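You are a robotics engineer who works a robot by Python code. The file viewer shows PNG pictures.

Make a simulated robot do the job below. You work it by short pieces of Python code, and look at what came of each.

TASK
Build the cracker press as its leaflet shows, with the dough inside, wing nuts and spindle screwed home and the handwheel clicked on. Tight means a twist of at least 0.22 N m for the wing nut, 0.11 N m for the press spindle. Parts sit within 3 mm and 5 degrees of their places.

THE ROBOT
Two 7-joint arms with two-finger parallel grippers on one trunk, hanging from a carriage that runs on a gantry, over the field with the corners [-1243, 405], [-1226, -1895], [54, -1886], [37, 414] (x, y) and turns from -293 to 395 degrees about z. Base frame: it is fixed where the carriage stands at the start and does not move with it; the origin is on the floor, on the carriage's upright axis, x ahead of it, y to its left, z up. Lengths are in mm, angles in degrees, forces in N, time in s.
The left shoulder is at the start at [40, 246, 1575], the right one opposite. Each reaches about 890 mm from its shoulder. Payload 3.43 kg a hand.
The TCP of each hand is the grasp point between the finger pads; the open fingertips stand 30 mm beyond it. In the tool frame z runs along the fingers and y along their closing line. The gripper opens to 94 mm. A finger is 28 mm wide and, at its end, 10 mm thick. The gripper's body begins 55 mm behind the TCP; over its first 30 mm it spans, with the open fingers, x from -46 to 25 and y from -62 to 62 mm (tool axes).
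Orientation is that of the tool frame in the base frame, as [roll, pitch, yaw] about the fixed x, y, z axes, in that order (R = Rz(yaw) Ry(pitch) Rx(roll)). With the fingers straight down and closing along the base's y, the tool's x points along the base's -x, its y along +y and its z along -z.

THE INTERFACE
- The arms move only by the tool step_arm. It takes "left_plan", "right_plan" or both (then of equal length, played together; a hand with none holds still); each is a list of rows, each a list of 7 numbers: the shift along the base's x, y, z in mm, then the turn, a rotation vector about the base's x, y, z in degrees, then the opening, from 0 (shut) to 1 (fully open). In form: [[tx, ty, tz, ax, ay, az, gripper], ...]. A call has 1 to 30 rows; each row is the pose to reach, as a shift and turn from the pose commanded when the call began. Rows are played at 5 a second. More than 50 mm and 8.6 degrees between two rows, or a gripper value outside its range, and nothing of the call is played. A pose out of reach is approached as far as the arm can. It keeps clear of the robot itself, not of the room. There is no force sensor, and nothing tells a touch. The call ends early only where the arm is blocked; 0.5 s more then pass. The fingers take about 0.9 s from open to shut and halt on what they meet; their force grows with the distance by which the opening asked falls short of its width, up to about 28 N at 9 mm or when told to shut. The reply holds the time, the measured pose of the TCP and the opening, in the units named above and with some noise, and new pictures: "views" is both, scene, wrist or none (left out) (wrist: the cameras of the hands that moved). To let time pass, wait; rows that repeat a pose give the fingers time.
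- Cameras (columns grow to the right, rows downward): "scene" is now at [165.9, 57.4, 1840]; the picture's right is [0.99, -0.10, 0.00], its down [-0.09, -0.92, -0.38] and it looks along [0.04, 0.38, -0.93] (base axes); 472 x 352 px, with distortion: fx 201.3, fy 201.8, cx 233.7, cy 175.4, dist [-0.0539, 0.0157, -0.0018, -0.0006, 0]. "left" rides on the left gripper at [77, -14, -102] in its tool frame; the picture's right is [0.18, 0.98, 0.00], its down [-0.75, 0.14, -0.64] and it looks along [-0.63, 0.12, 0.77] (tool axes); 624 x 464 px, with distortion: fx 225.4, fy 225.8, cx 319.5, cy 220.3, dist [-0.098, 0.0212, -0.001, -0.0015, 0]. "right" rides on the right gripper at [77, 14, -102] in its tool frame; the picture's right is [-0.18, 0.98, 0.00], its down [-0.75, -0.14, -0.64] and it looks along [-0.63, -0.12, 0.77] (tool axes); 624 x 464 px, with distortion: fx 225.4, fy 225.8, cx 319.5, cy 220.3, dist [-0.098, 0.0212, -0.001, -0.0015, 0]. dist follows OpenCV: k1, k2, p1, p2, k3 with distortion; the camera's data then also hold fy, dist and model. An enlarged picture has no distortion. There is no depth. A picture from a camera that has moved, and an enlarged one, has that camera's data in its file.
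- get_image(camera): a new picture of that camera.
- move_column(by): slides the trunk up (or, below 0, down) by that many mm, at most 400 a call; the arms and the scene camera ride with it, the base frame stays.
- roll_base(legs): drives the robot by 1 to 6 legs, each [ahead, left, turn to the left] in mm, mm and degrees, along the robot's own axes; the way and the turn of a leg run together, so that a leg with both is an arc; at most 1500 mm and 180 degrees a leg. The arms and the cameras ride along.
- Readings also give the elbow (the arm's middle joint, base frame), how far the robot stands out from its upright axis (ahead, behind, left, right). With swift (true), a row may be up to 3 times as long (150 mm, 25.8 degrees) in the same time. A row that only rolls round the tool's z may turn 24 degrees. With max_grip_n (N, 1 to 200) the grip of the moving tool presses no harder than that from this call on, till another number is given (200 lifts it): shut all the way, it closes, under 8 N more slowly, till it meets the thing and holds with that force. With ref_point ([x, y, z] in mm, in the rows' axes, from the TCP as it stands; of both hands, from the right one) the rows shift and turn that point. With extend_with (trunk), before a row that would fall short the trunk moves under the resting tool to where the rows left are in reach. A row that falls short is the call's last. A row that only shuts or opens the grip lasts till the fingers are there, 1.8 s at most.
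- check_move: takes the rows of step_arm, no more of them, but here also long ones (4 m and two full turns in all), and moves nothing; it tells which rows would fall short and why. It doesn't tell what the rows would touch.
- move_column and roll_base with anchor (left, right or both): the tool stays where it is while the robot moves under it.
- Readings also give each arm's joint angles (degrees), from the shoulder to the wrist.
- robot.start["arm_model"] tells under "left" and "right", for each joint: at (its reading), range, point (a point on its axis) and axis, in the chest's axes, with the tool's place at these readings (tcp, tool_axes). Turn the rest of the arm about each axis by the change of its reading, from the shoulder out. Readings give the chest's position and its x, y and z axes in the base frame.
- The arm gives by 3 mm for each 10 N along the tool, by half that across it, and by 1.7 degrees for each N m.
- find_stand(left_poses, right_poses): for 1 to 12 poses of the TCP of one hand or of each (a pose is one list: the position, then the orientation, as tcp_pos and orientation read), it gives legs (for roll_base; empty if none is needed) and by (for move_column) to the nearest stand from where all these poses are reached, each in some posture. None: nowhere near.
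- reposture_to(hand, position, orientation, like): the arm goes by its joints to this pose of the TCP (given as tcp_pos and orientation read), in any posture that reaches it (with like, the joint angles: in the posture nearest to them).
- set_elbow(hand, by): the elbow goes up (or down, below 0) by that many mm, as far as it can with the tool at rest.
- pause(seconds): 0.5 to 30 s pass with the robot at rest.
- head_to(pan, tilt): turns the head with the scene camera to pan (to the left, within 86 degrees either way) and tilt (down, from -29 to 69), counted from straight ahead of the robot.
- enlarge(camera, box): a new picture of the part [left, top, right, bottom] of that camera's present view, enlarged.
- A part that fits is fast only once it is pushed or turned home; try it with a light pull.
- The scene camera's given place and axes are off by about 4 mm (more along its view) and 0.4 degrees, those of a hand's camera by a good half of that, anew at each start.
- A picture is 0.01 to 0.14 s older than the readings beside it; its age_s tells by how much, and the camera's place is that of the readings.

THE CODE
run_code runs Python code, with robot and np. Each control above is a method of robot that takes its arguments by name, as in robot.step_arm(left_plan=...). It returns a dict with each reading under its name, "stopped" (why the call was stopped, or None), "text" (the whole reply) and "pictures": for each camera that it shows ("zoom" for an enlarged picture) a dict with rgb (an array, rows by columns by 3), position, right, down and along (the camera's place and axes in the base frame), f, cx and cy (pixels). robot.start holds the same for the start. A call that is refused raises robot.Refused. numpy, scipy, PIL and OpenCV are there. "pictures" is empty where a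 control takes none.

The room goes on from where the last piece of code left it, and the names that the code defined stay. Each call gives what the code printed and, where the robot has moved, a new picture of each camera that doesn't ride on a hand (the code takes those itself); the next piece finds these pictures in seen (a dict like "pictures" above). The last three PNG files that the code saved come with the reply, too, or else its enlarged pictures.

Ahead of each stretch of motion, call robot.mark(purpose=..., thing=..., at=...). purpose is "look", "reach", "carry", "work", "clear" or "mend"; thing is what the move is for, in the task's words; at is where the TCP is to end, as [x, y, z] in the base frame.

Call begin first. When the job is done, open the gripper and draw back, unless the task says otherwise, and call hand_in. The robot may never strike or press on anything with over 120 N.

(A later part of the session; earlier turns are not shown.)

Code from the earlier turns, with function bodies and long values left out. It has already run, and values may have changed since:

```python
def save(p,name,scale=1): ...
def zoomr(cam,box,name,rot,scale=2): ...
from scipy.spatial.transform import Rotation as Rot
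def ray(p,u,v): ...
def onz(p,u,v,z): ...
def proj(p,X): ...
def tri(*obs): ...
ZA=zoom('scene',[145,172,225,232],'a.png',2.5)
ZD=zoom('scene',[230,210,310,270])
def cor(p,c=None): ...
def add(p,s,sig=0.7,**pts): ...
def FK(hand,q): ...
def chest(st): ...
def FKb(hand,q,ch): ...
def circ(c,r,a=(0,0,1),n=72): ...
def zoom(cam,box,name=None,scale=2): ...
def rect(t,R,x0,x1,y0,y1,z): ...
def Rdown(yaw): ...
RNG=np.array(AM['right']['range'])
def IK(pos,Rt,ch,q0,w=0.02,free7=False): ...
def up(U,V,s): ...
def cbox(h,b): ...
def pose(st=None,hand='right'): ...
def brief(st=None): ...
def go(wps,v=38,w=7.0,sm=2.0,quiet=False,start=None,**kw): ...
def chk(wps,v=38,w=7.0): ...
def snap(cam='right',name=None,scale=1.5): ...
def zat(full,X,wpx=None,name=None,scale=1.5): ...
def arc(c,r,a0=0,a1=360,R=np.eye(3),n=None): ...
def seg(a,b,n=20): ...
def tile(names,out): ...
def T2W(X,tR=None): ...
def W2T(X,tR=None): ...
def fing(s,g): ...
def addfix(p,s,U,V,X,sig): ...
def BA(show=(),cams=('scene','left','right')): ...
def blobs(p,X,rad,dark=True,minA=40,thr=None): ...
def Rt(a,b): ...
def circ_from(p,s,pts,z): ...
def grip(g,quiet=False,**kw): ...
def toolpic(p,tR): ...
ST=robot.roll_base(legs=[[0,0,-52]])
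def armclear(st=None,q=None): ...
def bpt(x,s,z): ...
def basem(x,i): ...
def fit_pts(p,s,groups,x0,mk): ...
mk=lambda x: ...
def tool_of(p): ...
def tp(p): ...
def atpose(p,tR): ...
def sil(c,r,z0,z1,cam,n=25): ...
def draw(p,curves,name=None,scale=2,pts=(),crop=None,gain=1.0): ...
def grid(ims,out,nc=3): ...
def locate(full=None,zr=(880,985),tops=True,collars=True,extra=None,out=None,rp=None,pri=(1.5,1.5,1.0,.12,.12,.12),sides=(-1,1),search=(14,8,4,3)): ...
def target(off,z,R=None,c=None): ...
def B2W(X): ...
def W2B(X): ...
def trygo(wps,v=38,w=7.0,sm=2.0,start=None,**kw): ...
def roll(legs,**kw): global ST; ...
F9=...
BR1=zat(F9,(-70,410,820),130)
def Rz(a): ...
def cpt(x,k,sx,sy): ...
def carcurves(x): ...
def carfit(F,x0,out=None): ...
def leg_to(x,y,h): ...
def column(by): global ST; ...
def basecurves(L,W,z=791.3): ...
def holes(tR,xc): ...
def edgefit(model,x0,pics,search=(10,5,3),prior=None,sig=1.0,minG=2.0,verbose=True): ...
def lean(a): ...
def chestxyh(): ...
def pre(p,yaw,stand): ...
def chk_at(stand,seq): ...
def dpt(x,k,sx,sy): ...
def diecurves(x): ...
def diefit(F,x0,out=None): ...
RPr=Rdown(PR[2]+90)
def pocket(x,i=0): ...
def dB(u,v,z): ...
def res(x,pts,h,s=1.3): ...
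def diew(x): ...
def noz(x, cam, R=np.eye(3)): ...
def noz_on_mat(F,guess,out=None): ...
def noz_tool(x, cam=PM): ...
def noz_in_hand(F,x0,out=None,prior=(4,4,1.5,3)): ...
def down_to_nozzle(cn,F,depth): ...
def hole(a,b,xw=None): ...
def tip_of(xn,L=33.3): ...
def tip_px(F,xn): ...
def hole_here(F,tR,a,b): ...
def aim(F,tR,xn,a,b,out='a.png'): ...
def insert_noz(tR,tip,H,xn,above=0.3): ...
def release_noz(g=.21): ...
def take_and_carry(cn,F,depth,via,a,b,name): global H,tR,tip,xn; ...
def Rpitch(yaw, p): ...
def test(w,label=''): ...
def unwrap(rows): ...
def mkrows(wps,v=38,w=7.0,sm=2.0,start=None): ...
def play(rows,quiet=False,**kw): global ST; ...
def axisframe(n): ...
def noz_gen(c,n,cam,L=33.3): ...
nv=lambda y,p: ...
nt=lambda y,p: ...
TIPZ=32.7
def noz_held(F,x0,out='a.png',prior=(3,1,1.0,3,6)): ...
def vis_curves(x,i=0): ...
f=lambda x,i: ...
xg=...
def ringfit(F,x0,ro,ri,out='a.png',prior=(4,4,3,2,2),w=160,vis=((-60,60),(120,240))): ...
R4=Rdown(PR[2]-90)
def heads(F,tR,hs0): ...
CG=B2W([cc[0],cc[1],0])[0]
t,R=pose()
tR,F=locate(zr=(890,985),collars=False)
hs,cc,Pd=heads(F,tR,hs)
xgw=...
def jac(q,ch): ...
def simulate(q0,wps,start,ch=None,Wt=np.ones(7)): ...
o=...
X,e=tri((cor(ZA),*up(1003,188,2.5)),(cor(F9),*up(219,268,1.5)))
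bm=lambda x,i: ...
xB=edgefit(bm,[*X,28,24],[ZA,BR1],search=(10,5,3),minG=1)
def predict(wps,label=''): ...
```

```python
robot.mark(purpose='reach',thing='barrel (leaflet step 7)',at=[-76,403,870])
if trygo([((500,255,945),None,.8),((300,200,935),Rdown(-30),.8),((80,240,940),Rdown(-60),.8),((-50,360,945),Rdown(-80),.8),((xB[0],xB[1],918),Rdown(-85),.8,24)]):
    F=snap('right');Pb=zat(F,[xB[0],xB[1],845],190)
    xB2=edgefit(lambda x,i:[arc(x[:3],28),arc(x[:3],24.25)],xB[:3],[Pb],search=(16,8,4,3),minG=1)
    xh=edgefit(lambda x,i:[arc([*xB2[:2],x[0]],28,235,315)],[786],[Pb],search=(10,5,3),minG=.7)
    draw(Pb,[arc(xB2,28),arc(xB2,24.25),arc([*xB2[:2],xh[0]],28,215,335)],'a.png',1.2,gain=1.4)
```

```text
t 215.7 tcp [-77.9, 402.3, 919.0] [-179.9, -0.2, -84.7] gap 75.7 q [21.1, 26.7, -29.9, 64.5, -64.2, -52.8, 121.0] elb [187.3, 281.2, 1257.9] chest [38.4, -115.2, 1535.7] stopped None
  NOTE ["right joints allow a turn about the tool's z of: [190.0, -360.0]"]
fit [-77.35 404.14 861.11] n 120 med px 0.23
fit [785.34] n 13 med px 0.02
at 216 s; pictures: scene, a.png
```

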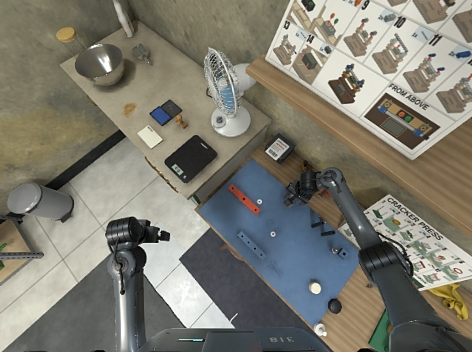

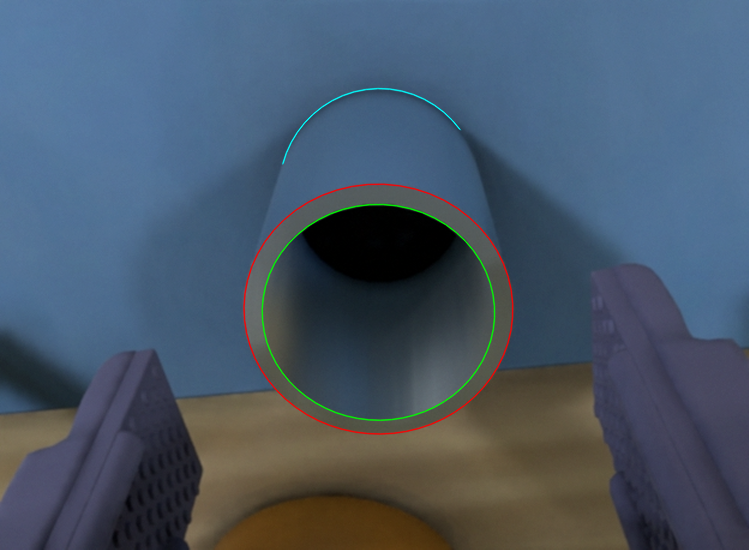

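```python
t,R=tool_of(F)
go([((xB2[0],xB2[1],865),Rdown(-85),.74)],v=20,start=(t,R))
grip(0,max_grip_n=200)
HB=75.3
def barrelfit(F,x0,out='a.png',prior=(4,4,4,1.5,1.5)):
    P_=tp(zat(F,T2W([0,0,30],tool_of(F)),200))
    f=lambda x,i:[arc(x[:3],28,a,b,R=Rt(x[3],x[4])) for a,b in((-60,50),(150,230))]+[arc(x[:3],24.25,a,b,R=Rt(x[3],x[4])) for a,b in((-70,50),(140,250))]+[arc(x[:3]+Rt(x[3],x[4])@[0,0,HB],28,-45,55,R=Rt(x[3],x[4]))]
    x=edgefit(f,x0,[P_],search=(16,8,4,3),prior=prior,minG=1);draw(P_,f(x,0),out,1.2,gain=1.3);return x
F=snap('right');xb=barrelfit(F,[0,-.3,4.5,0,0])
if 52<ST['right_finger_gap']<58:
    robot.mark(purpose='carry',thing='barrel',at=[618,282,957])
    t,R=pose()
    w=[(t+[0,0,45],None,0,20),((-30,320,955),None,0),((100,230,970),Rdown(-112),0),((320,205,982),Rdown(-148),0),((510,265,990),RPr,0),((617.5,282.5,985),RPr,0,24)]
    if trygo(w,v=32,w=6.5):
        tR,F=locate(zr=(890,985),collars=False);xb=barrelfit(F,xb,'b.png')
```

```text
t 217.6 tcp [-75.4, 404.6, 863.5] [179.9, 0.1, -85.2] gap 74.6 q [22.8, 23.8, -35.2, 52.2, -50.3, -46.7, 109.6] elb [165.6, 275.0, 1255.3] chest [38.4, -115.2, 1535.7] stopped None
  NOTE ["right joints allow a turn about the tool's z of: [180.0, -350.0]"]
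t 218.8 tcp [-75.5, 404.6, 863.5] [180.0, 0.1, -85.2] gap 55.2 q [22.8, 23.8, -35.2, 52.2, -50.3, -46.8, 109.6] elb [165.6, 275.0, 1255.3] chest [38.4, -115.2, 1535.7] stopped None
  NOTE ["right joints allow a turn about the tool's z of: [180.0, -350.0]"]
fit [ 0.42 -0.3   2.76 -0.08  0.08] n 85 med px 0.21
t 225.8 tcp [615.7, 283.8, 984.7] [180.0, 0.0, -175.6] gap 55.2 q [-53.3, 28.0, 64.5, 61.4, -68.5, -24.8, 132.4] elb [471.8, 63.2, 1357.1] chest [37.3, -115.0, 1534.4] stopped None
  NOTE ["right joints allow a turn about the tool's z of: [250.0, -320.0]"]
fit [-1.91 -0.05  1.05  0.07  0.13 -0.  ] n 220 med px 0.3
located tcp [615.21 282.89 985.41] [-179.98   -0.07 -175.71] | reading [615.7, 283.8, 984.7] [180.0, 0.0, -175.6]
fit [ 0.51 -0.31  2.92 -0.02  0.06] n 85 med px 0.24
at 226 s; pictures: scene, a.png, b.png
```

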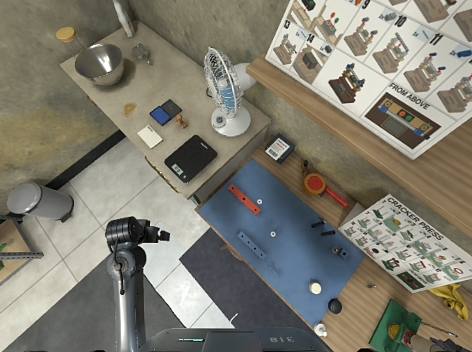

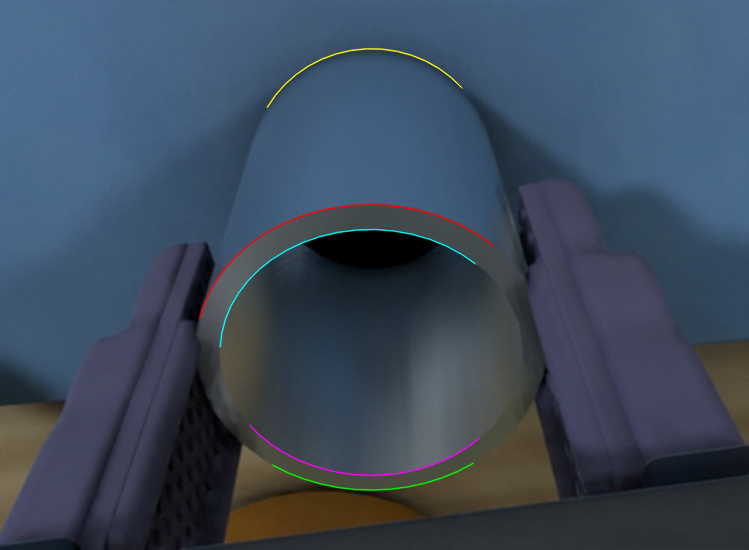

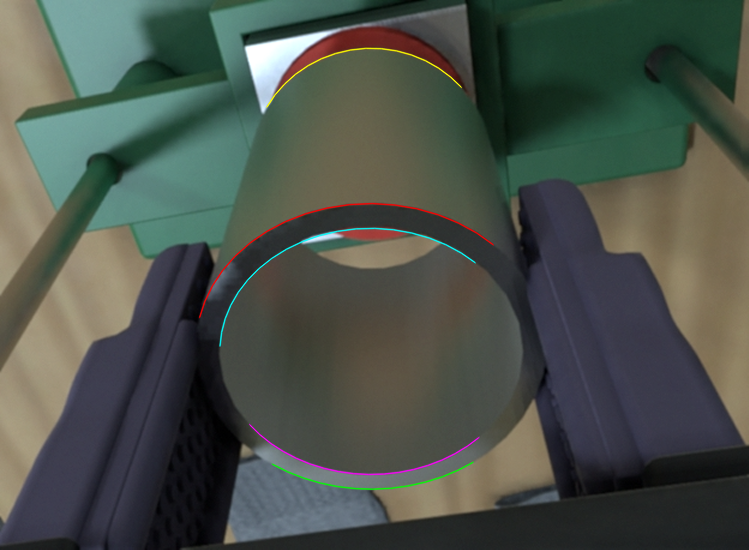

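```python
CG=B2W([-.72,-.75,0])[0]
def bot(xb): return xb[:3]+Rt(xb[3],xb[4])@[0,0,HB]
go([(target(bot(xb),887,RPr,CG),RPr,0)],v=9,sm=1.5,start=tR)
tR,F=locate(zr=(890,985),collars=False);xb=barrelfit(F,xb);print('bottom',W2B(T2W(bot(xb),tR)))
```

```text
t 227.0 tcp [621.0, 283.6, 964.4] [-180.0, 0.0, -176.1] gap 55.2 q [-51.2, 29.3, 62.4, 55.9, -65.5, -23.8, 129.2] elb [466.2, 68.5, 1349.0] chest [37.4, -114.9, 1534.4] stopped None
  NOTE ["right joints allow a turn about the tool's z of: [240.0, -320.0]"]
fit [-1.46 -0.01  1.57  0.19  0.06 -0.19] n 193 med px 0.51
located tcp [620.3  282.75 965.14] [ 179.88   -0.04 -176.4 ] | reading [621.0, 283.6, 964.4] [-180.0, 0.0, -176.1]
fit [ 0.49 -0.34  2.9  -0.04  0.12] n 85 med px 0.22
bottom [[ -0.67  -2.13 886.94]]
at 227 s; pictures: scene, a.png
```

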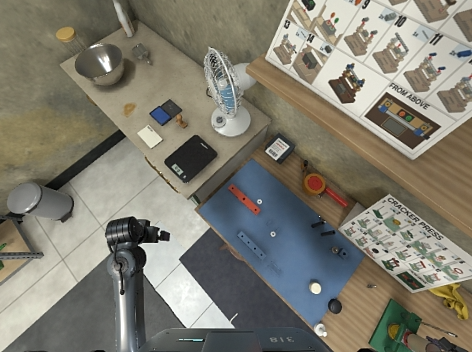

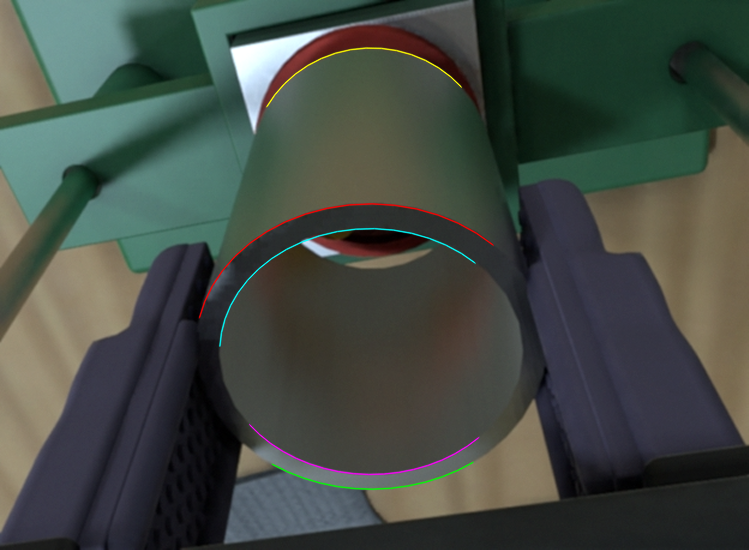

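```python
Pd=atpose(zat(F,B2W([0,20,876])[0],104),tR)
xq=edgefit(lambda x,i:[arc([x[0],x[1],871.9],28,130,240)],CG[:2],[Pd],search=(8,4,3),minG=1);print('gasket',W2B([*xq,0]))
xq2=edgefit(lambda x,i:[B2W(seg([-24,28+x[1],871.6],[24,28+x[1],871.6])),B2W(seg([-28+x[0],14,871.6],[-28+x[0],26,871.6],8)),B2W(seg([28+x[0],14,871.6],[28+x[0],26,871.6],8))],[-.7,-.7],[Pd],search=(8,4,3),minG=1)
draw(Pd,[arc([*xq,871.9],28,110,260),T2W(arc(bot(xb),28,-70,70),tR)],'a.png',1.2,gain=1.3)
```

```text
fit [618.69 282.52] n 18 med px 0.24
gasket [[-0.68 -1.21  0.  ]]
fit [ 0.14 -0.93] n 36 med px 0.5
at 227 s; pictures: a.png
```

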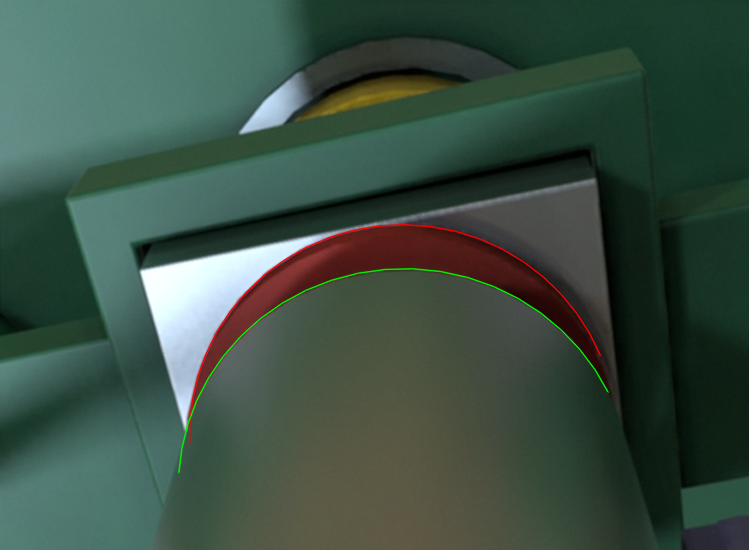

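```python
CG2=B2W([-.2,-1.0,0])[0]
go([(target(bot(xb),885,tR[1],CG2),None,0,2.5),(target(bot(xb),879,tR[1],CG2),None,0,3),(target(bot(xb),876.2,tR[1],CG2),None,0,2.5)],sm=1,start=tR)
tR,F=locate(zr=(890,985),collars=False);xb=barrelfit(F,xb);print('bottom',W2B(T2W(bot(xb),tR)))
Pd=atpose(zat(F,B2W([0,20,876])[0],104),tR);draw(Pd,[],'a.png',1.2,gain=1.3)
```

```text
t 228.6 tcp [620.4, 284.4, 954.6] [-179.9, 0.0, -176.1] gap 55.2 q [-49.9, 29.6, 61.1, 53.9, -64.0, -23.5, 127.9] elb [466.0, 74.5, 1342.3] chest [37.4, -114.9, 1534.4] stopped None
  NOTE ["right joints allow a turn about the tool's z of: [240.0, -320.0]"]
fit [-2.63 -0.03  0.63  0.12  0.08  0.  ] n 219 med px 0.29
located tcp [618.7  282.35 954.68] [-179.95   -0.08 -176.24] | reading [620.4, 284.4, 954.6] [-179.9, 0.0, -176.1]
fit [ 0.52 -0.31  2.86  0.15  0.18] n 85 med px 0.25
bottom [[ -1.41  -0.33 876.52]]
at 229 s; pictures: scene, a.png
```

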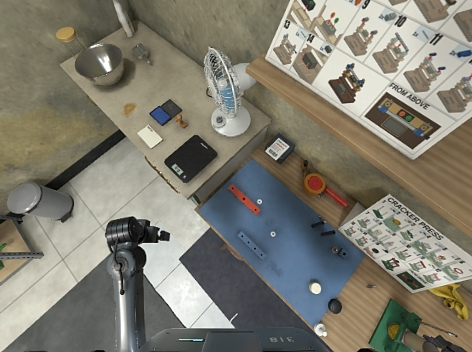

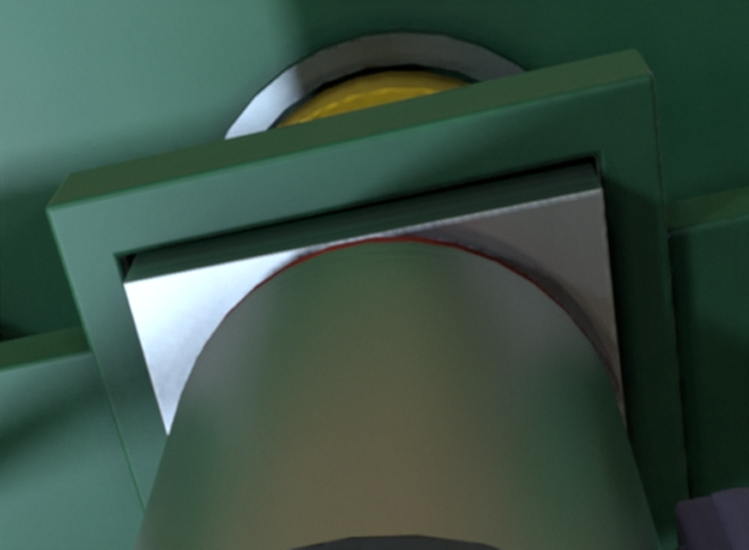

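```python
robot.mark(purpose='clear',thing='barrel',at=[618,282,1005])
play([[0,0,-.7,0,0,0,.72],[0,0,-.7,0,0,0,.72]],quiet=True)
t,R=pose();go([(t+[0,0,50],None,.72)],v=22)
tR,F=locate(zr=(900,985),collars=False)
Pd=atpose(zat(F,B2W([0,0,940])[0],170),tR)
XBAR=edgefit(lambda x,i:[arc(x[:3],28,R=Rt(x[3],x[4])),arc(x[:3],24.25,R=Rt(x[3],x[4]))],[*CG[:2],951.8,0,0],[Pd],search=(12,6,3),prior=[3,3,3,2,2],minG=1);print('barrel top',W2B(XBAR[:3]))
draw(Pd,[arc(XBAR[:3],28),arc(XBAR[:3],24.25)],'a.png',1.0,gain=1.3)
robot.mark(purpose='reach',thing='dough (leaflet step 8)',at=[256,180,840])
w=[((520,272,1005),None,.72),((340,215,940),Rdown(200),.7),((256,180,880),Rdown(210),.68,28)]
predict(w)
if trygo(w):
    F=snap('right');Pdo=zat(F,[256,180,805],150,'b.png',1.4)
```

```text
t 230.9 tcp [620.4, 282.8, 1003.9] [-179.9, 0.0, -176.1] gap 67.8 q [-55.1, 27.8, 66.8, 63.6, -71.1, -24.8, 134.6] elb [474.3, 55.6, 1361.1] chest [37.5, -114.8, 1534.4] stopped None
  NOTE ["right joints allow a turn about the tool's z of: [260.0, -310.0]"]
fit [-1.53 -0.22  1.58  0.04  0.15 -0.07] n 220 med px 0.28
located tcp [ 619.92  281.88 1004.13] [-179.95   -0.01 -176.23] | reading [620.4, 282.8, 1003.9] [-179.9, 0.0, -176.1]
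fit [618.   282.02 951.6    0.07   0.1 ] n 118 med px 0.23
barrel top [[ -1.13  -0.49 951.6 ]]
 end q [-50.   1.  23. 103. -30. -52. 114.] elb [ 366.  -72. 1294.] min shelf clr 276.0 at [ 472.   48. 1358.] j6 min -52.0 j7 114.0 148.0
t 234.2 tcp [255.4, 180.1, 879.9] [179.6, 0.2, -149.9] gap 64.7 q [-49.9, 0.7, 22.5, 103.3, -28.8, -51.8, 113.8] elb [369.0, -71.7, 1297.4] chest [38.2, -114.7, 1534.6] stopped None
  NOTE ["right joints allow a turn about the tool's z of: [30.0, -360.0]"]
at 234 s; pictures: scene, a.png, b.png
```

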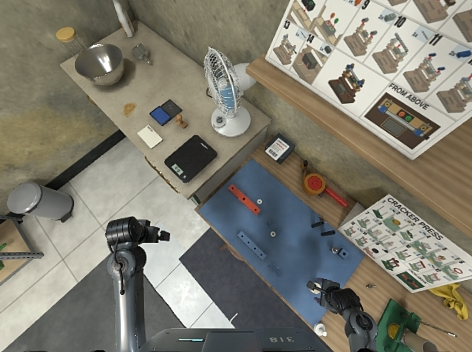

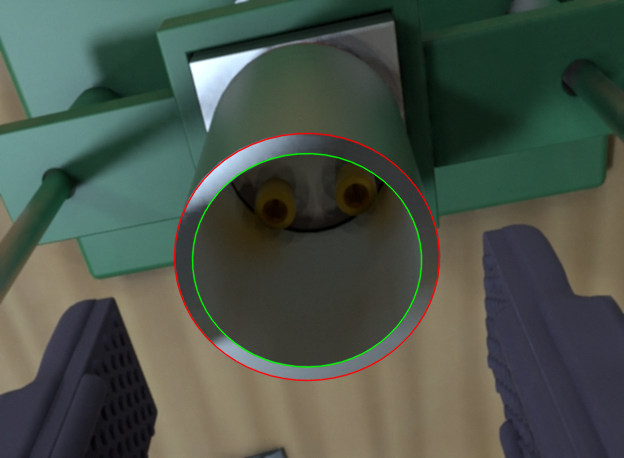

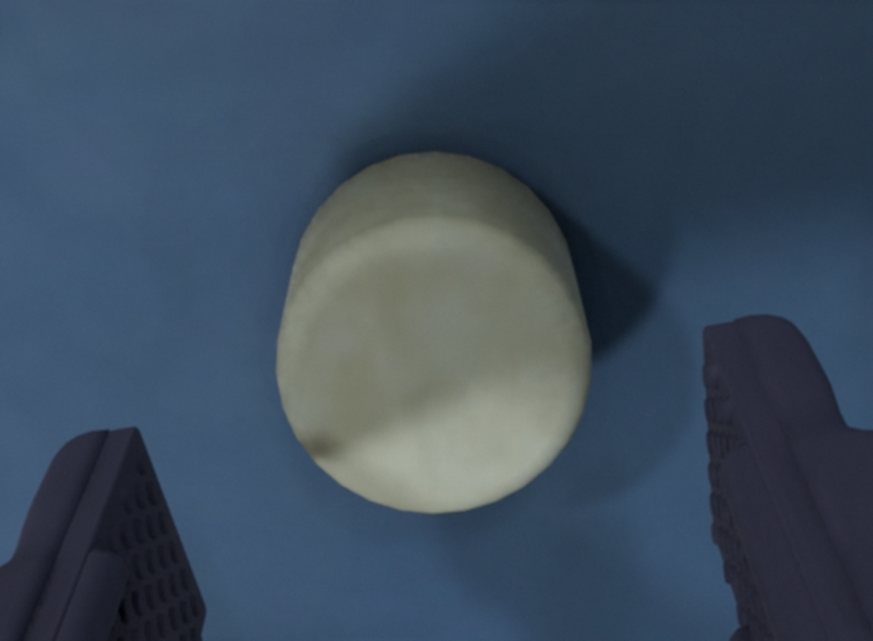

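```python
cam=cor(Pdo)['position']
def dough(x,cam,an,sg=1):
    c=np.array(x[:3]);return [arc(c-[0,0,sg*1.5],x[3]-.3,an+95,an+265),arc([c[0],c[1],c[2]-sg*(x[4]-2)],x[3],an-65,an+65)]
s=fit_pts(Pdo,1.4,[[(435,514),(276,370),(591,360),(320,465),(550,463)],[(435,151),(330,196),(540,196)]],[256,180,815,22],lambda x:dough([*x,x[2]-786],cam,203))
xdo=edgefit(lambda x,i:dough([*x,x[2]-786],cam,203),s,[Pdo],search=(4,3))
print(tri((cor(Pdo),*proj(cor(Pdo),xdo[:3])[0]),(cor(ZD),*up(712,305,2.5))))
HD=xdo[2]-786;RD=xdo[3]
go([((xdo[0],xdo[1],xdo[2]+TIPZ-13),Rdown(210),.6)],v=16,start=tool_of(F))
grip(0,max_grip_n=10)
def doughfit(F,x0,out='a.png'):
    P_=tp(zat(F,T2W([0,0,32],tool_of(F)),150))
    f=lambda x,i:[arc(x[:3]+Rt(x[3],x[4])@[0,0,1.5],RD-.3,125,245,R=Rt(x[3],x[4])),arc(x[:3]+Rt(x[3],x[4])@[0,0,HD-2],RD,-50,65,R=Rt(x[3],x[4]))]
    x=edgefit(f,x0,[P_],search=(16,8,4,3),prior=[4,4,2,1,1],minG=1);draw(P_,f(x,0),out,1.1,gain=1.2);return x
F=snap('right');xdh=doughfit(F,[0,-.3,TIPZ-13,0,0])
```

```text
pts fit [256.82 180.25 821.21  21.64] 1.4
fit [257.88 180.4  818.1   22.36] n 49 med px 0.18
(array([254.33, 179.67, 825.55]), [0.51, 0.51])
t 235.6 tcp [256.8, 183.1, 837.1] [-179.9, 0.3, -149.9] gap 57.0 q [-45.7, 3.2, 19.5, 93.4, -23.7, -47.5, 110.8] elb [360.3, -50.1, 1275.2] chest [38.1, -114.7, 1534.2] stopped None
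  NOTE ["right joints allow a turn about the tool's z of: [40.0, -360.0]"]
t 237.2 tcp [257.0, 183.1, 837.1] [-179.8, -0.1, -150.0] gap 42.9 q [-45.5, 3.1, 20.1, 93.2, -24.9, -47.4, 111.2] elb [361.0, -50.3, 1277.8] chest [38.1, -114.7, 1534.2] stopped None
  NOTE ["right joints allow a turn about the tool's z of: [40.0, -360.0]"]
fit [ 2.12 -0.3  17.95 -0.17 -0.24] n 39 med px 0.25
at 237 s; pictures: scene, a.png
```

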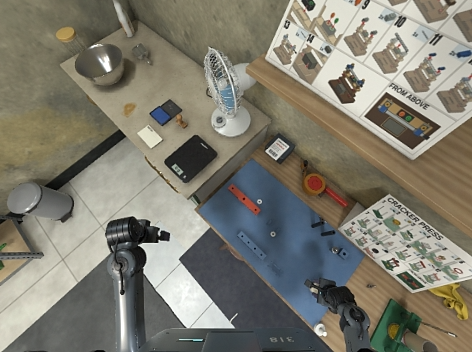

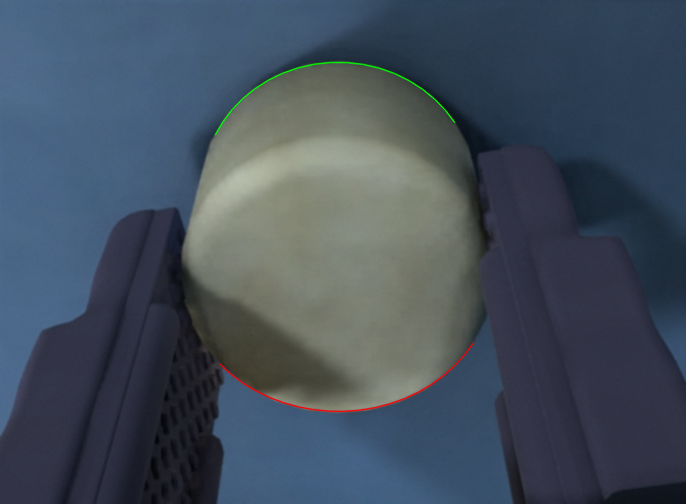

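```python
CB=np.array([*XBAR[:2],0]);offd=xdh[:3]+[0,0,HD]
robot.mark(purpose='carry',thing='dough',at=[618,282,986])
t,R=pose();T=target(offd,961,RPr,CB)
w=[(t+[0,0,40],None,0,20),((340,215,965),Rdown(200),0),((510,268,1022),RPr,0),(T+[0,0,9],RPr,0,24),(T,RPr,0,8)]
if trygo(w,v=30):
    tR,F=locate(zr=(900,985),collars=False);xdh=doughfit(F,xdh);offd=xdh[:3]+Rt(xdh[3],xdh[4])@[0,0,HD];print('dough bottom',W2B(T2W(offd,tR)))
```

```text
t 241.7 tcp [620.7, 280.8, 1011.3] [-179.9, 0.0, -175.7] gap 42.9 q [-55.6, 27.3, 67.9, 64.8, -72.2, -25.2, 134.5] elb [476.3, 50.2, 1365.8] chest [38.1, -114.7, 1535.1] stopped None
  NOTE ["right joints allow a turn about the tool's z of: [260.0, -310.0]"]
fit [-0.54 -0.58  0.72  0.12  0.11 -0.02] n 220 med px 0.38
located tcp [ 620.16  279.55 1011.95] [-179.89   -0.04 -175.69] | reading [620.7, 280.8, 1011.3] [-179.9, 0.0, -175.7]
fit [ 2.34 -0.28 17.89 -0.2  -0.5 ] n 39 med px 0.26
dough bottom [[ -4.02  -0.37 961.96]]
at 242 s; pictures: scene, a.png
```

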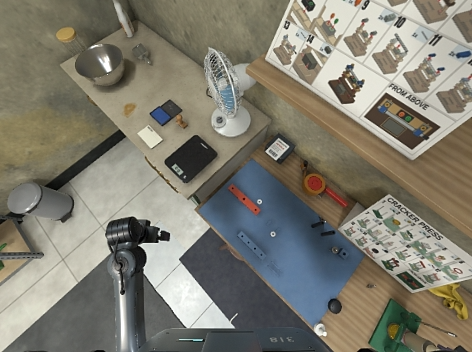

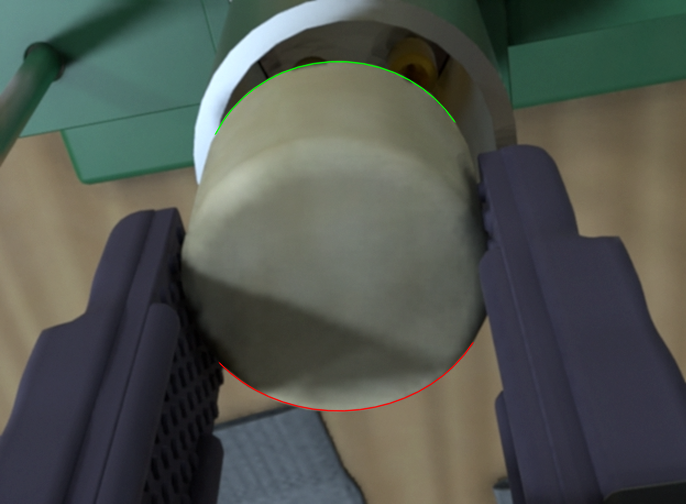

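```python
go([(target(offd,956,RPr,CB),RPr,0,4),(target(offd,951.6+2+TIPZ-offd[2],RPr,CB),RPr,0,6)],sm=1.5,start=tR)
tR,F=locate(zr=(900,985),collars=False);xdh=doughfit(F,xdh);offd=xdh[:3]+Rt(xdh[3],xdh[4])@[0,0,HD];print('dough bottom',W2B(T2W(offd,tR)))
```

```text
t 243.6 tcp [621.9, 284.2, 987.3] [-179.9, 0.0, -176.2] gap 42.9 q [-52.9, 28.5, 65.1, 59.9, -68.7, -25.0, 131.8] elb [468.2, 61.1, 1353.0] chest [38.0, -115.0, 1535.8] stopped None
  NOTE ["right joints allow a turn about the tool's z of: [250.0, -320.0]"]
fit [-1.28  0.61  2.3   0.1   0.15  0.01] n 215 med px 0.34
located tcp [620.32 283.17 987.5 ] [-179.95   -0.05 -176.11] | reading [621.9, 284.2, 987.3] [-179.9, 0.0, -176.2]
fit [-1.98 -1.01 23.04  0.34 -0.12] n 39 med px 0.48
dough bottom [[ -1.4   -4.88 932.36]]
at 244 s; pictures: scene, a.png
```

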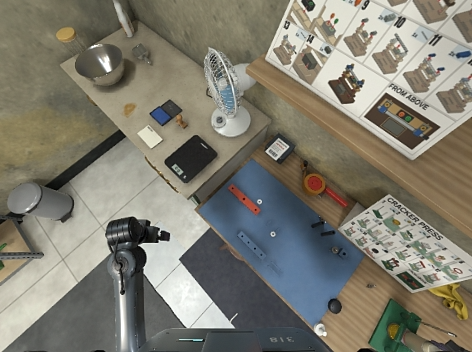

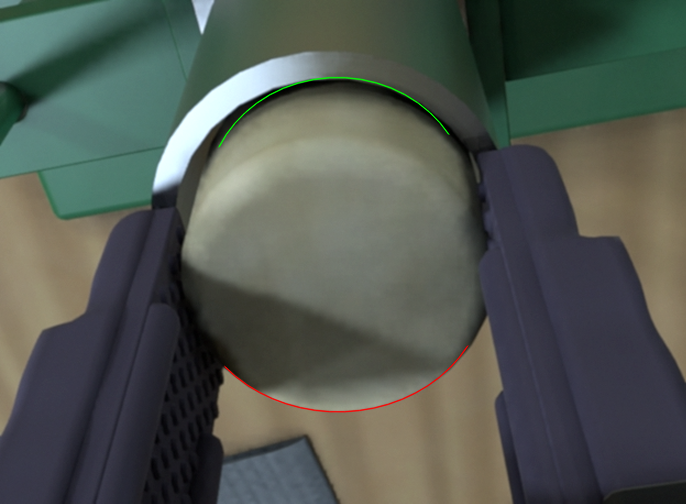

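```python
robot.mark(purpose='clear',thing='dough',at=[618,282,1010])
play([[0,0,0,0,0,0,.56],[0,0,0,0,0,0,.56]],quiet=True)
t,R=pose();go([(t+[8,0,28],None,.56)],v=16)
tR,F=locate(zr=(900,985),collars=False)
Pd=atpose(zat(F,B2W([0,0,935])[0],150),tR)
XBAR=edgefit(lambda x,i:[arc(x[:3],28,R=Rt(x[3],x[4])),arc(x[:3],24.25,R=Rt(x[3],x[4]))],XBAR,[Pd],search=(12,6,3),prior=[3,3,3,2,2],minG=1);print('barrel top',W2B(XBAR[:3]))
draw(Pd,[arc(XBAR[:3],24.25),arc([*XBAR[:2],883+HD-1.5],RD-.3,-80,80)],'a.png',1.2,gain=1.4)
w=[((520,265,1012),None,.5),((420,150,945),Rdown(184),.4),((382,68,885),Rdown(184),.38,28)]
predict(w+[((382,68,845),None,.38)]);test(w+[((382,68,845),None,.38)])
```

```text
t 245.8 tcp [629.7, 282.9, 1011.2] [-179.9, 0.0, -176.2] gap 53.1 q [-55.5, 28.5, 68.0, 62.5, -72.1, -24.6, 134.0] elb [473.9, 58.9, 1365.2] chest [38.0, -115.0, 1535.7] stopped None
  NOTE ["right joints allow a turn about the tool's z of: [260.0, -310.0]"]
fit [-0.71  0.01  0.23 -0.    0.12  0.03] n 220 med px 0.37
located tcp [ 627.78  282.66 1013.22] [-179.9     0.01 -176.19] | reading [629.7, 282.9, 1011.2] [-179.9, 0.0, -176.2]
fit [617.96 282.   951.72  -0.04   0.33] n 120 med px 0.24
barrel top [[ -1.14  -0.45 951.72]]
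 end q [-53. -14.  43.  89. -32. -35. 112.] elb [ 317. -137. 1316.] min shelf clr 273.0 at [ 475.   50. 1363.] j6 min -42.0 j7 112.0 149.0
 15 every row is in reach
at 246 s; pictures: scene, a.png
```

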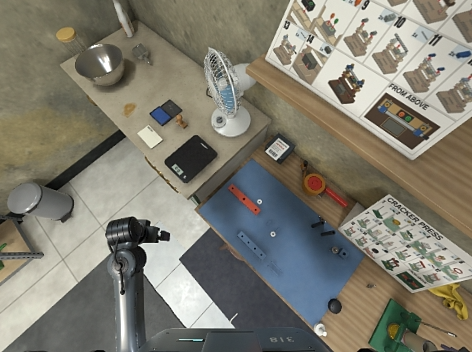

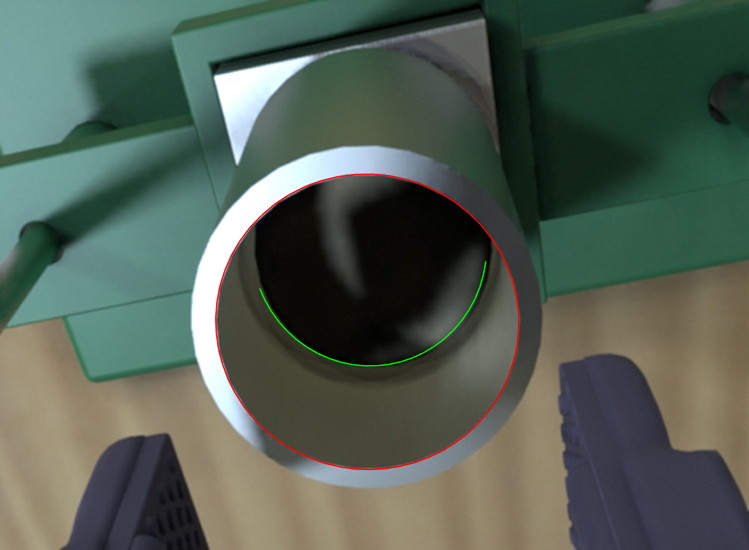

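```python
robot.mark(purpose='reach',thing='plunger (leaflet step 9)',at=[382,68,845])
if trygo(w):
    F=snap('right');Pp=zat(F,[382,68,810],150,'a.png',1.4)
```

```text
t 249.2 tcp [382.8, 70.2, 887.5] [179.8, 0.1, -175.8] gap 38.1 q [-61.1, -12.2, 38.2, 98.4, -34.2, -35.2, 122.0] elb [344.3, -148.8, 1350.1] chest [38.5, -115.3, 1534.5] stopped None
  NOTE ["right joints allow a turn about the tool's z of: [0.0, -300.0]"]
at 249 s; pictures: scene, a.png
```

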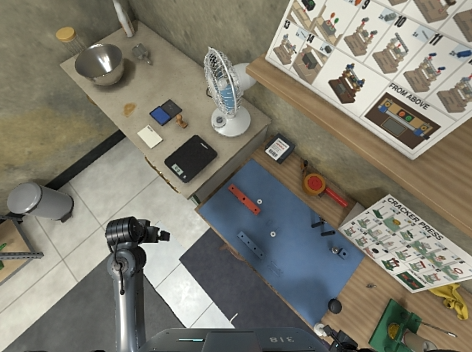

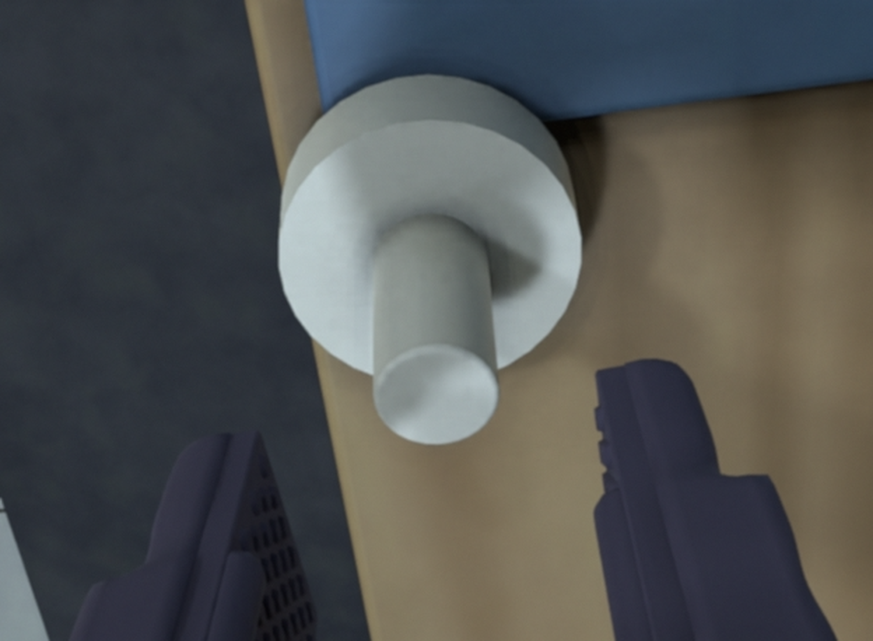

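```python
def plung(x,cam,full=True):
    # x: disc-top centre(3), tilt a,b, R disc, r stem, stem length, disc thickness
    R=Rt(x[3],x[4]);c=np.array(x[:3]);cl=(cam-c)@R;a=np.degrees(np.arctan2(cl[1],cl[0]));O=np.zeros(3)
    cs=[arc(O,x[5],a-140,a+140),arc([0,0,x[7]-.3],x[6]-.1,a+90,a+270),arc([0,0,-x[8]],x[5],a-60,a+60)]+sil(O,x[6],4,x[7]-6,cl,12)
    return [k@R.T+c for k in cs]
cam=cor(Pp)['position']
s=fit_pts(Pp,1.4,[[(430,121),(278,250),(582,250),(320,347),(545,340),(320,160),(545,175)],[(437,445),(374,395),(499,395)],[(430,74),(325,115),(535,115)]],[382,68,798,23.5,8,35,12],lambda x:plung([x[0],x[1],x[6]+785,0,0,x[3],x[4],x[5],x[6]],cam)[:3])
x0=[s[0],s[1],785+s[6],0,0,s[3],s[4],s[5],s[6]]
xp_=edgefit(lambda x,i:plung(x,cam),x0,[Pp],search=(8,4,3),prior=[5,5,1,5,5,2,2,8,5],minG=1)
draw(Pp,plung(xp_,cam),'a.png',1.2,gain=1.2)
top=xp_[:3]+Rt(xp_[3],xp_[4])@[0,0,xp_[7]];print(top,tri((cor(Pp),*proj(cor(Pp),top)[0]),(cor(ZD),*up(1128,656,2.5))))
draw(ZD,plung(xp_,cor(ZD)['position']),'b.png',2.5,crop=(940,540,1180,760))
```

```text
pts fit [ 372.88   68.62 3463.18   21.27    7.94   39.08   24.64] 5.9
fit [372.13  68.5  809.6   -0.02  15.42  22.03   8.35  28.82  11.23] n 120 med px 0.23
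[379.79  68.51 837.39] (array([376.82,  69.14, 843.85]), [0.25, 0.25])
at 249 s; pictures: a.png, b.png
```

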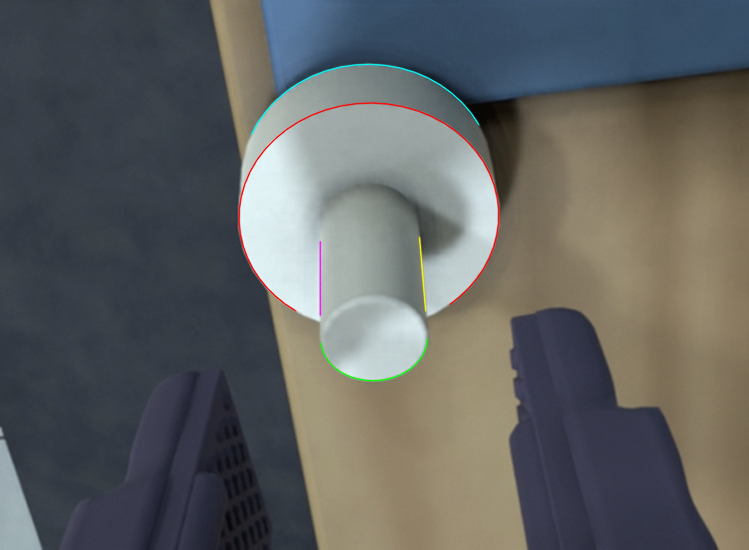

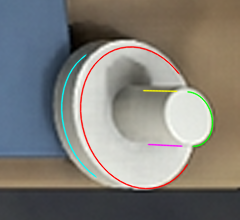

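```python
V=[Pp,ZD]
def pm(x,i):
    y=np.array(x[:9]);
    if i: y[:3]+=x[9:12]
    return plung(y,cor(V[i])['position'])
for z0,r0 in ((809.6,22.03),(800,23.2)):
    k=r0/22.03;c0=cam+(xp_[:3]-cam)*k
    xx=edgefit(pm,[*c0,0,15.4,r0,8.35*k,28.8*k,11.2*k,0,0,0],V,search=(6,4,3,2),prior=[9,9,9,5,5,2,2,8,5,.4,.4,.4],minG=1)
grid([draw(Pp,pm(xx,0),None,.8,gain=1.2),draw(ZD,pm(xx,1),None,4,crop=(1520,880,1888,1200))],'a.png')
Rp=Rt(xx[3],xx[4]);print('lowest rim',(arc([0,0,-xx[8]],xx[5])@Rp.T+xx[:3])[:,2].min(),'top',xx[:3]+Rp@[0,0,xx[7]])
```

```text
fit [376.18  67.93 798.31  -0.01  15.53  23.41   8.85  30.58  11.86  -1.41   1.23  -0.45] n 240 med px 0.24
fit [376.24  67.92 798.15  -0.    15.53  23.43   8.86  30.58  11.88  -1.41   1.24  -0.46] n 240 med px 0.24
lowest rim 780.430416573116 top [384.43  67.92 827.61]
at 249 s; pictures: a.png
```

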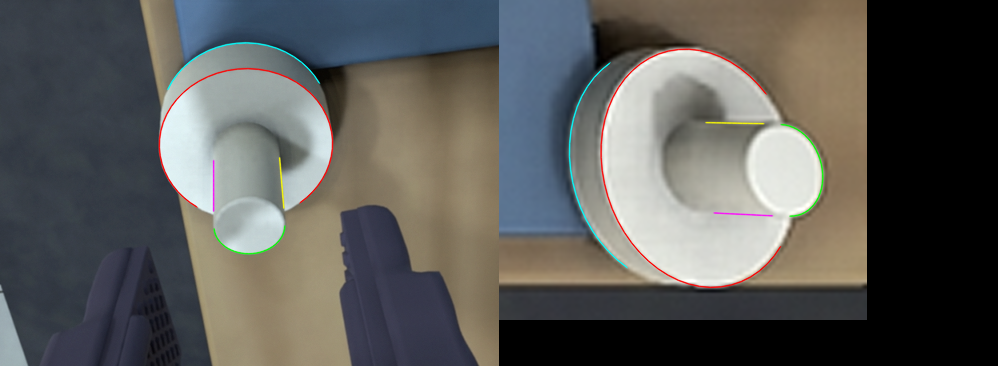

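```python
PL=xx[5:9].copy();ax=Rp@[0,0,1];top=xx[:3]+ax*PL[2]
Rg=Rp@Rdown(180);T=top+ax*(TIPZ-15);print(T)
w=[(T+ax*28,Rg,.38,14),(T,Rg,.36,10)]
if trygo(w,start=tool_of(F)):
    F=snap('right')
    def plung_t(x,cam,sel=(0,2,3)):
        R=Rt(x[3],x[4])@np.diag([1,-1,-1.]);c=np.array(x[:3]);cl=(cam-c)@R;a=np.degrees(np.arctan2(cl[1],cl[0]));O=np.zeros(3)
        cs=[arc(O,PL[0],a-38,a+38),arc([0,0,-PL[3]],PL[0],a-38,a+38),arc([0,0,PL[2]-.3],PL[1]-.1,a+130,a+215),arc([0,0,PL[2]-.8],PL[1]-.9,a-30,a+50)]
        return [k@R.T+c for k in cs[:3]]
    Pq=tp(zat(F,T2W([0,0,40],tool_of(F)),140))
    xq=edgefit(lambda x,i:plung([*x[:3],180+x[3],x[4],*PL],cor(Pq)['position']) if False else [k for k in plung_t(x,cor(Pq)['position'])],[0,-.3,TIPZ-15+PL[2],0,0],[Pq],search=(16,8,4,3),prior=[4,4,2,1,1],minG=1)
    draw(Pq,plung_t(xq,cor(Pq)['position']),'a.png',1.2,gain=1.2)
```

```text
[389.17  67.92 844.67]
t 251.1 tcp [387.7, 68.6, 843.2] [179.9, -15.5, 179.8] gap 33.9 q [-53.7, -3.5, 42.8, 76.9, -49.1, -17.0, 126.1] elb [367.5, -95.1, 1315.2] chest [38.6, -115.3, 1534.5] stopped None
  NOTE ["right joints allow a turn about the tool's z of: [60.0, -360.0]"]
fit [-0.83 -0.15 47.69  0.39  0.16] n 38 med px 0.06
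at 251 s; pictures: scene, a.png
```

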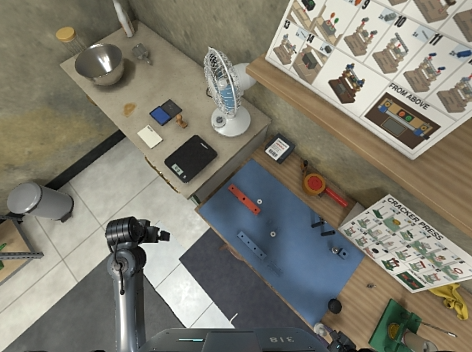

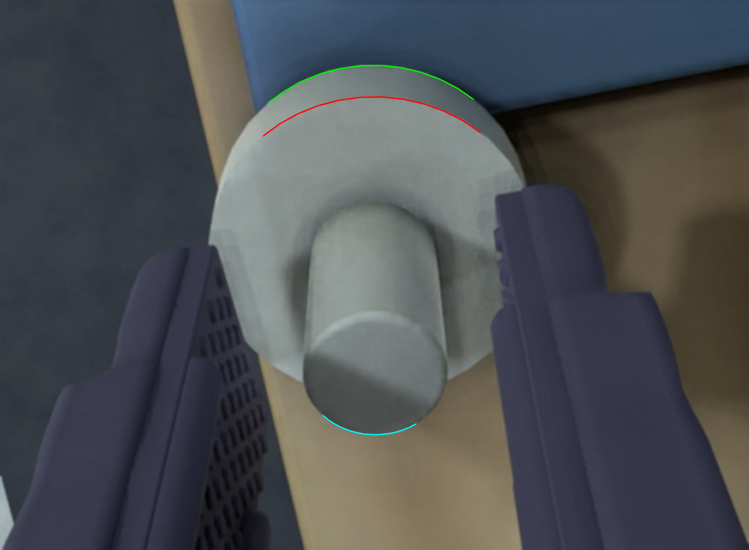

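```python
Pq_open=Pq;tRq=tool_of(F)
V2=[Pp,atpose(Pq_open,tRq)]
def pm2(x,i):
    y=np.array(x[:9])
    if i: y[:3]+=x[9:12]
    cs=plung(y,cor(V2[i])['position'])
    if i: cs[0]=cs[0][13:33]
    return cs
x2=edgefit(pm2,[*xx[:9],0,0,0],V2,search=(10,6,3),prior=[9,9,9,5,5,2,2,8,5,.35,.35,.35],minG=1)
grip(0,max_grip_n=200)
def plung_t(x,cam):
    R=Rt(x[3],x[4])@np.diag([1,-1,-1.]);c=np.array(x[:3]);cl=(cam-c)@R;a=np.degrees(np.arctan2(cl[1],cl[0]));O=np.zeros(3)
    cs=[arc(O,PL[0],a-55,a+55),arc([0,0,-PL[3]],PL[0],a-55,a+55),arc([0,0,PL[2]-.3],PL[1]-.1,a+150,a+200)]
    return [k@R.T+c for k in cs]
def plfit(F,x0,out='a.png',prior=(4,4,1,1,1)):
    Pq=tp(zat(F,T2W([0,0,42],tool_of(F)),140));f=lambda x,i:plung_t(x,cor(Pq)['position'])
    x=edgefit(f,x0,[Pq],search=(10,6,3),prior=prior,minG=1);draw(Pq,f(x,0),out,1.1,gain=1.2);return x
def plbot(x): return x[:3]+Rt(x[3],x[4])@[0,0,PL[3]]
xq=plfit(snap('right'),xq)
CB=np.array([*XBAR[:2],0]);robot.mark(purpose='carry',thing='plunger',at=[618,282,986])
t,R=pose();T=target(plbot(xq),960,RPr,CB)
w=[(t+ax*35,None,0,18),((440,160,975),Rt(0,6)@Rdown(182),0),((525,262,1030),RPr,0),(T+[0,0,9],RPr,0,24),(T,RPr,0,8)]
if trygo(w,v=30):
    tR,F=locate(zr=(900,985),collars=False);xq=plfit(F,xq,'b.png');print('plunger bottom',W2B(T2W(plbot(xq),tR)))
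```

```text
fit [375.48  68.   800.44  -0.18  14.93  23.08   8.81  30.19  12.06  -0.7   -0.6   -0.9 ] n 214 med px 0.25
t 251.9 tcp [386.2, 67.8, 842.2] [179.9, -15.5, 179.9] gap 16.2 q [-53.8, -3.7, 42.7, 77.0, -49.0, -17.0, 126.1] elb [364.9, -97.9, 1312.7] chest [38.5, -115.4, 1534.5] stopped None
  NOTE ["right joints allow a turn about the tool's z of: [60.0, -360.0]"]
fit [-1.71 -0.11 47.55 -0.05  0.4 ] n 44 med px 0.24
t 256.0 tcp [615.8, 281.8, 1019.4] [-179.8, -0.1, -176.1] gap 16.2 q [-56.1, 26.8, 68.6, 67.2, -73.6, -25.6, 136.8] elb [478.7, 48.3, 1368.7] chest [38.2, -114.4, 1535.6] stopped None
  NOTE ["right joints allow a turn about the tool's z of: [50.0, -310.0]"]
fit [-1.71 -0.49  0.69  0.05  0.12 -0.04] n 220 med px 0.47
located tcp [ 615.38  280.98 1019.91] [-179.88   -0.12 -176.08] | reading [615.8, 281.8, 1019.4] [-179.8, -0.1, -176.1]
fit [-1.69 -0.15 47.74 -0.02  0.65] n 44 med px 0.19
plunger bottom [[ -2.25   0.77 960.29]]
at 256 s; pictures: scene, a.png, b.png
```

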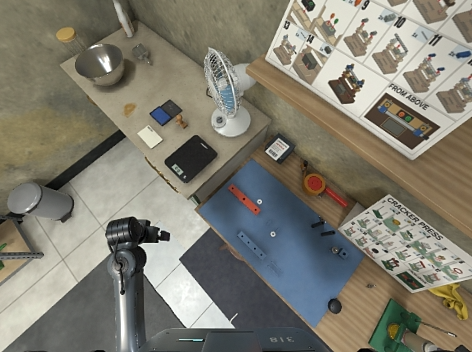

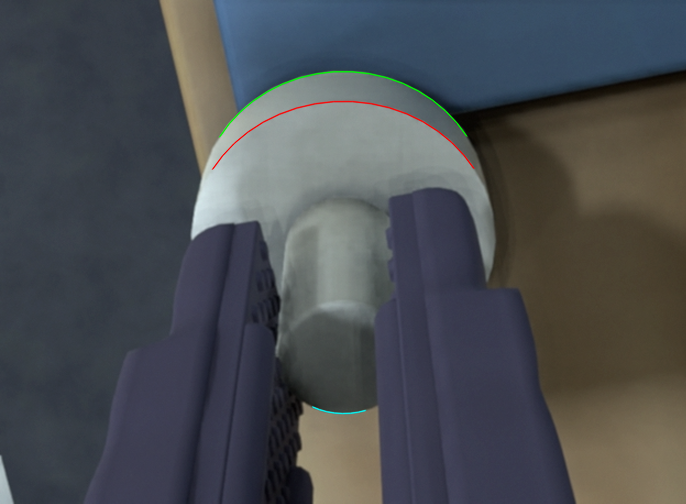

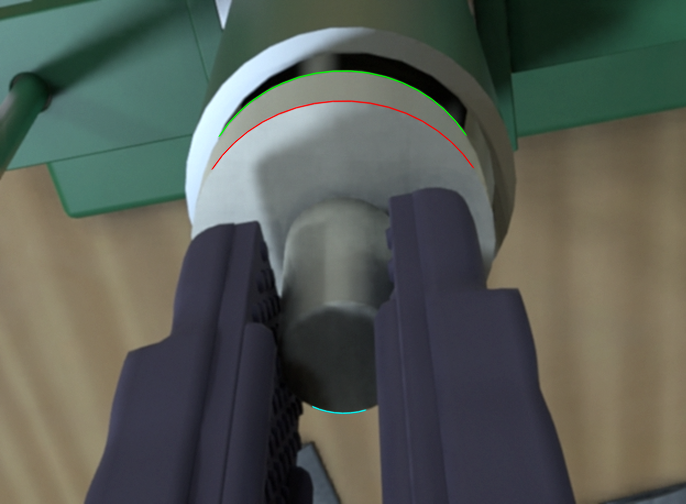

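```python
CB2=CB+dB(0,-.35,0)
go([(target(plbot(xq),954,RPr,CB2),RPr,0,3)],sm=1,start=tR)
tR,F=locate(zr=(900,985),collars=False);xq=plfit(F,xq,'a.png');print('plunger bottom',W2B(T2W(plbot(xq),tR)))
Pd=atpose(zat(F,B2W([0,12,952])[0],110),tR)
xq3=edgefit(lambda x,i:[arc([x[0],x[1],951.7],28,125,245)],CB[:2],[Pd],search=(6,3),minG=1);print('rim',W2B([*xq3,0]))
draw(Pd,[arc([*xq3,951.7],28,110,260),arc([*xq3,951.7],24.25,110,260)],'a.png',1.3,gain=1.2)
```

```text
t 257.1 tcp [620.0, 282.2, 1013.1] [-179.9, -0.1, -175.6] gap 16.2 q [-55.6, 27.3, 67.8, 65.4, -72.5, -25.3, 135.2] elb [476.1, 48.9, 1365.6] chest [38.2, -114.4, 1535.6] stopped None
  NOTE ["right joints allow a turn about the tool's z of: [50.0, -310.0]"]
fit [-2.04 -0.45  0.87  0.03  0.04 -0.02] n 220 med px 0.49
located tcp [ 617.5   281.79 1013.05] [-179.94   -0.13 -175.59] | reading [620.0, 282.2, 1013.1] [-179.9, -0.1, -175.6]
fit [-1.68 -0.14 47.67 -0.04  0.53] n 44 med px 0.18
plunger bottom [[ -1.5  -1.4 953.5]]
fit [617.99 282.03] n 20 med px 0.23
rim [[-1.12 -0.47  0.  ]]
at 257 s; pictures: scene, a.png
```

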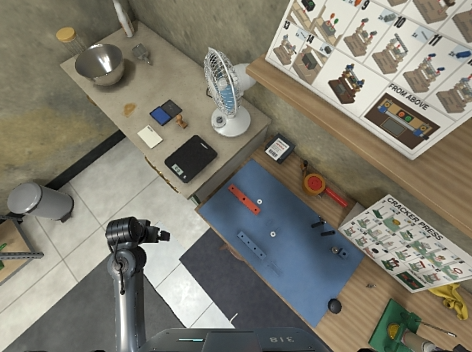

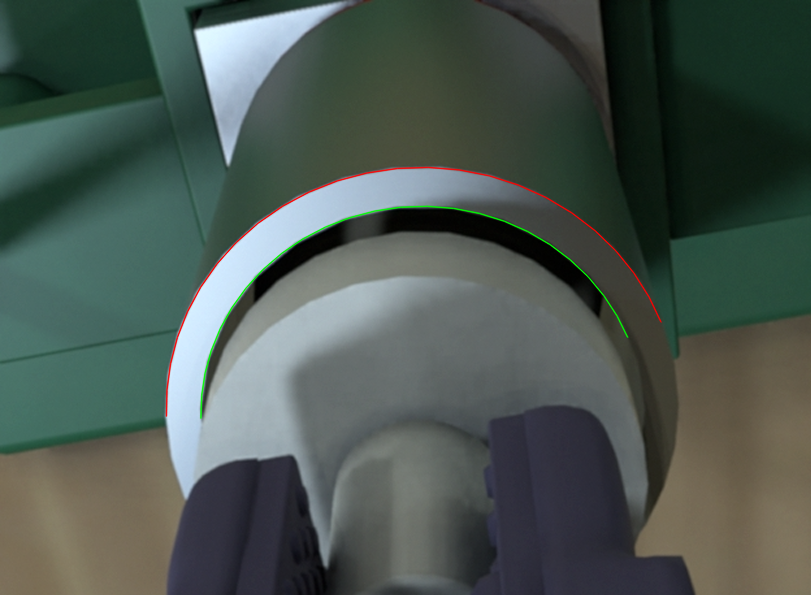

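```python
go([(target(plbot(xq),952.5,tR[1],CB2),None,0,1.5),(target(plbot(xq),946,tR[1],CB2),None,0,2.5)],sm=1,start=tR)
tR,F=locate(zr=(900,985),collars=False)
Pq=tp(zat(F,T2W([0,0,42],tool_of(F)),140));draw(Pq,plung_t(xq,cor(Pq)['position']),'a.png',1.1,gain=1.2);print('plunger bottom',W2B(T2W(plbot(xq),tR)))
```

```text
t 258.4 tcp [617.2, 283.2, 1005.4] [-179.9, -0.1, -175.6] gap 16.2 q [-54.9, 27.4, 67.0, 64.4, -71.5, -25.3, 134.3] elb [473.0, 51.6, 1360.2] chest [38.2, -114.4, 1535.6] stopped None
  NOTE ["right joints allow a turn about the tool's z of: [260.0, -310.0]"]
fit [-1.06  0.32  1.51  0.14  0.05 -0.05] n 220 med px 0.27
located tcp [ 616.91  281.77 1006.23] [-179.89   -0.11 -175.6 ] | reading [617.2, 283.2, 1005.4] [-179.9, -0.1, -175.6]
plunger bottom [[ -1.53  -0.83 946.68]]
at 258 s; pictures: scene, a.png
```

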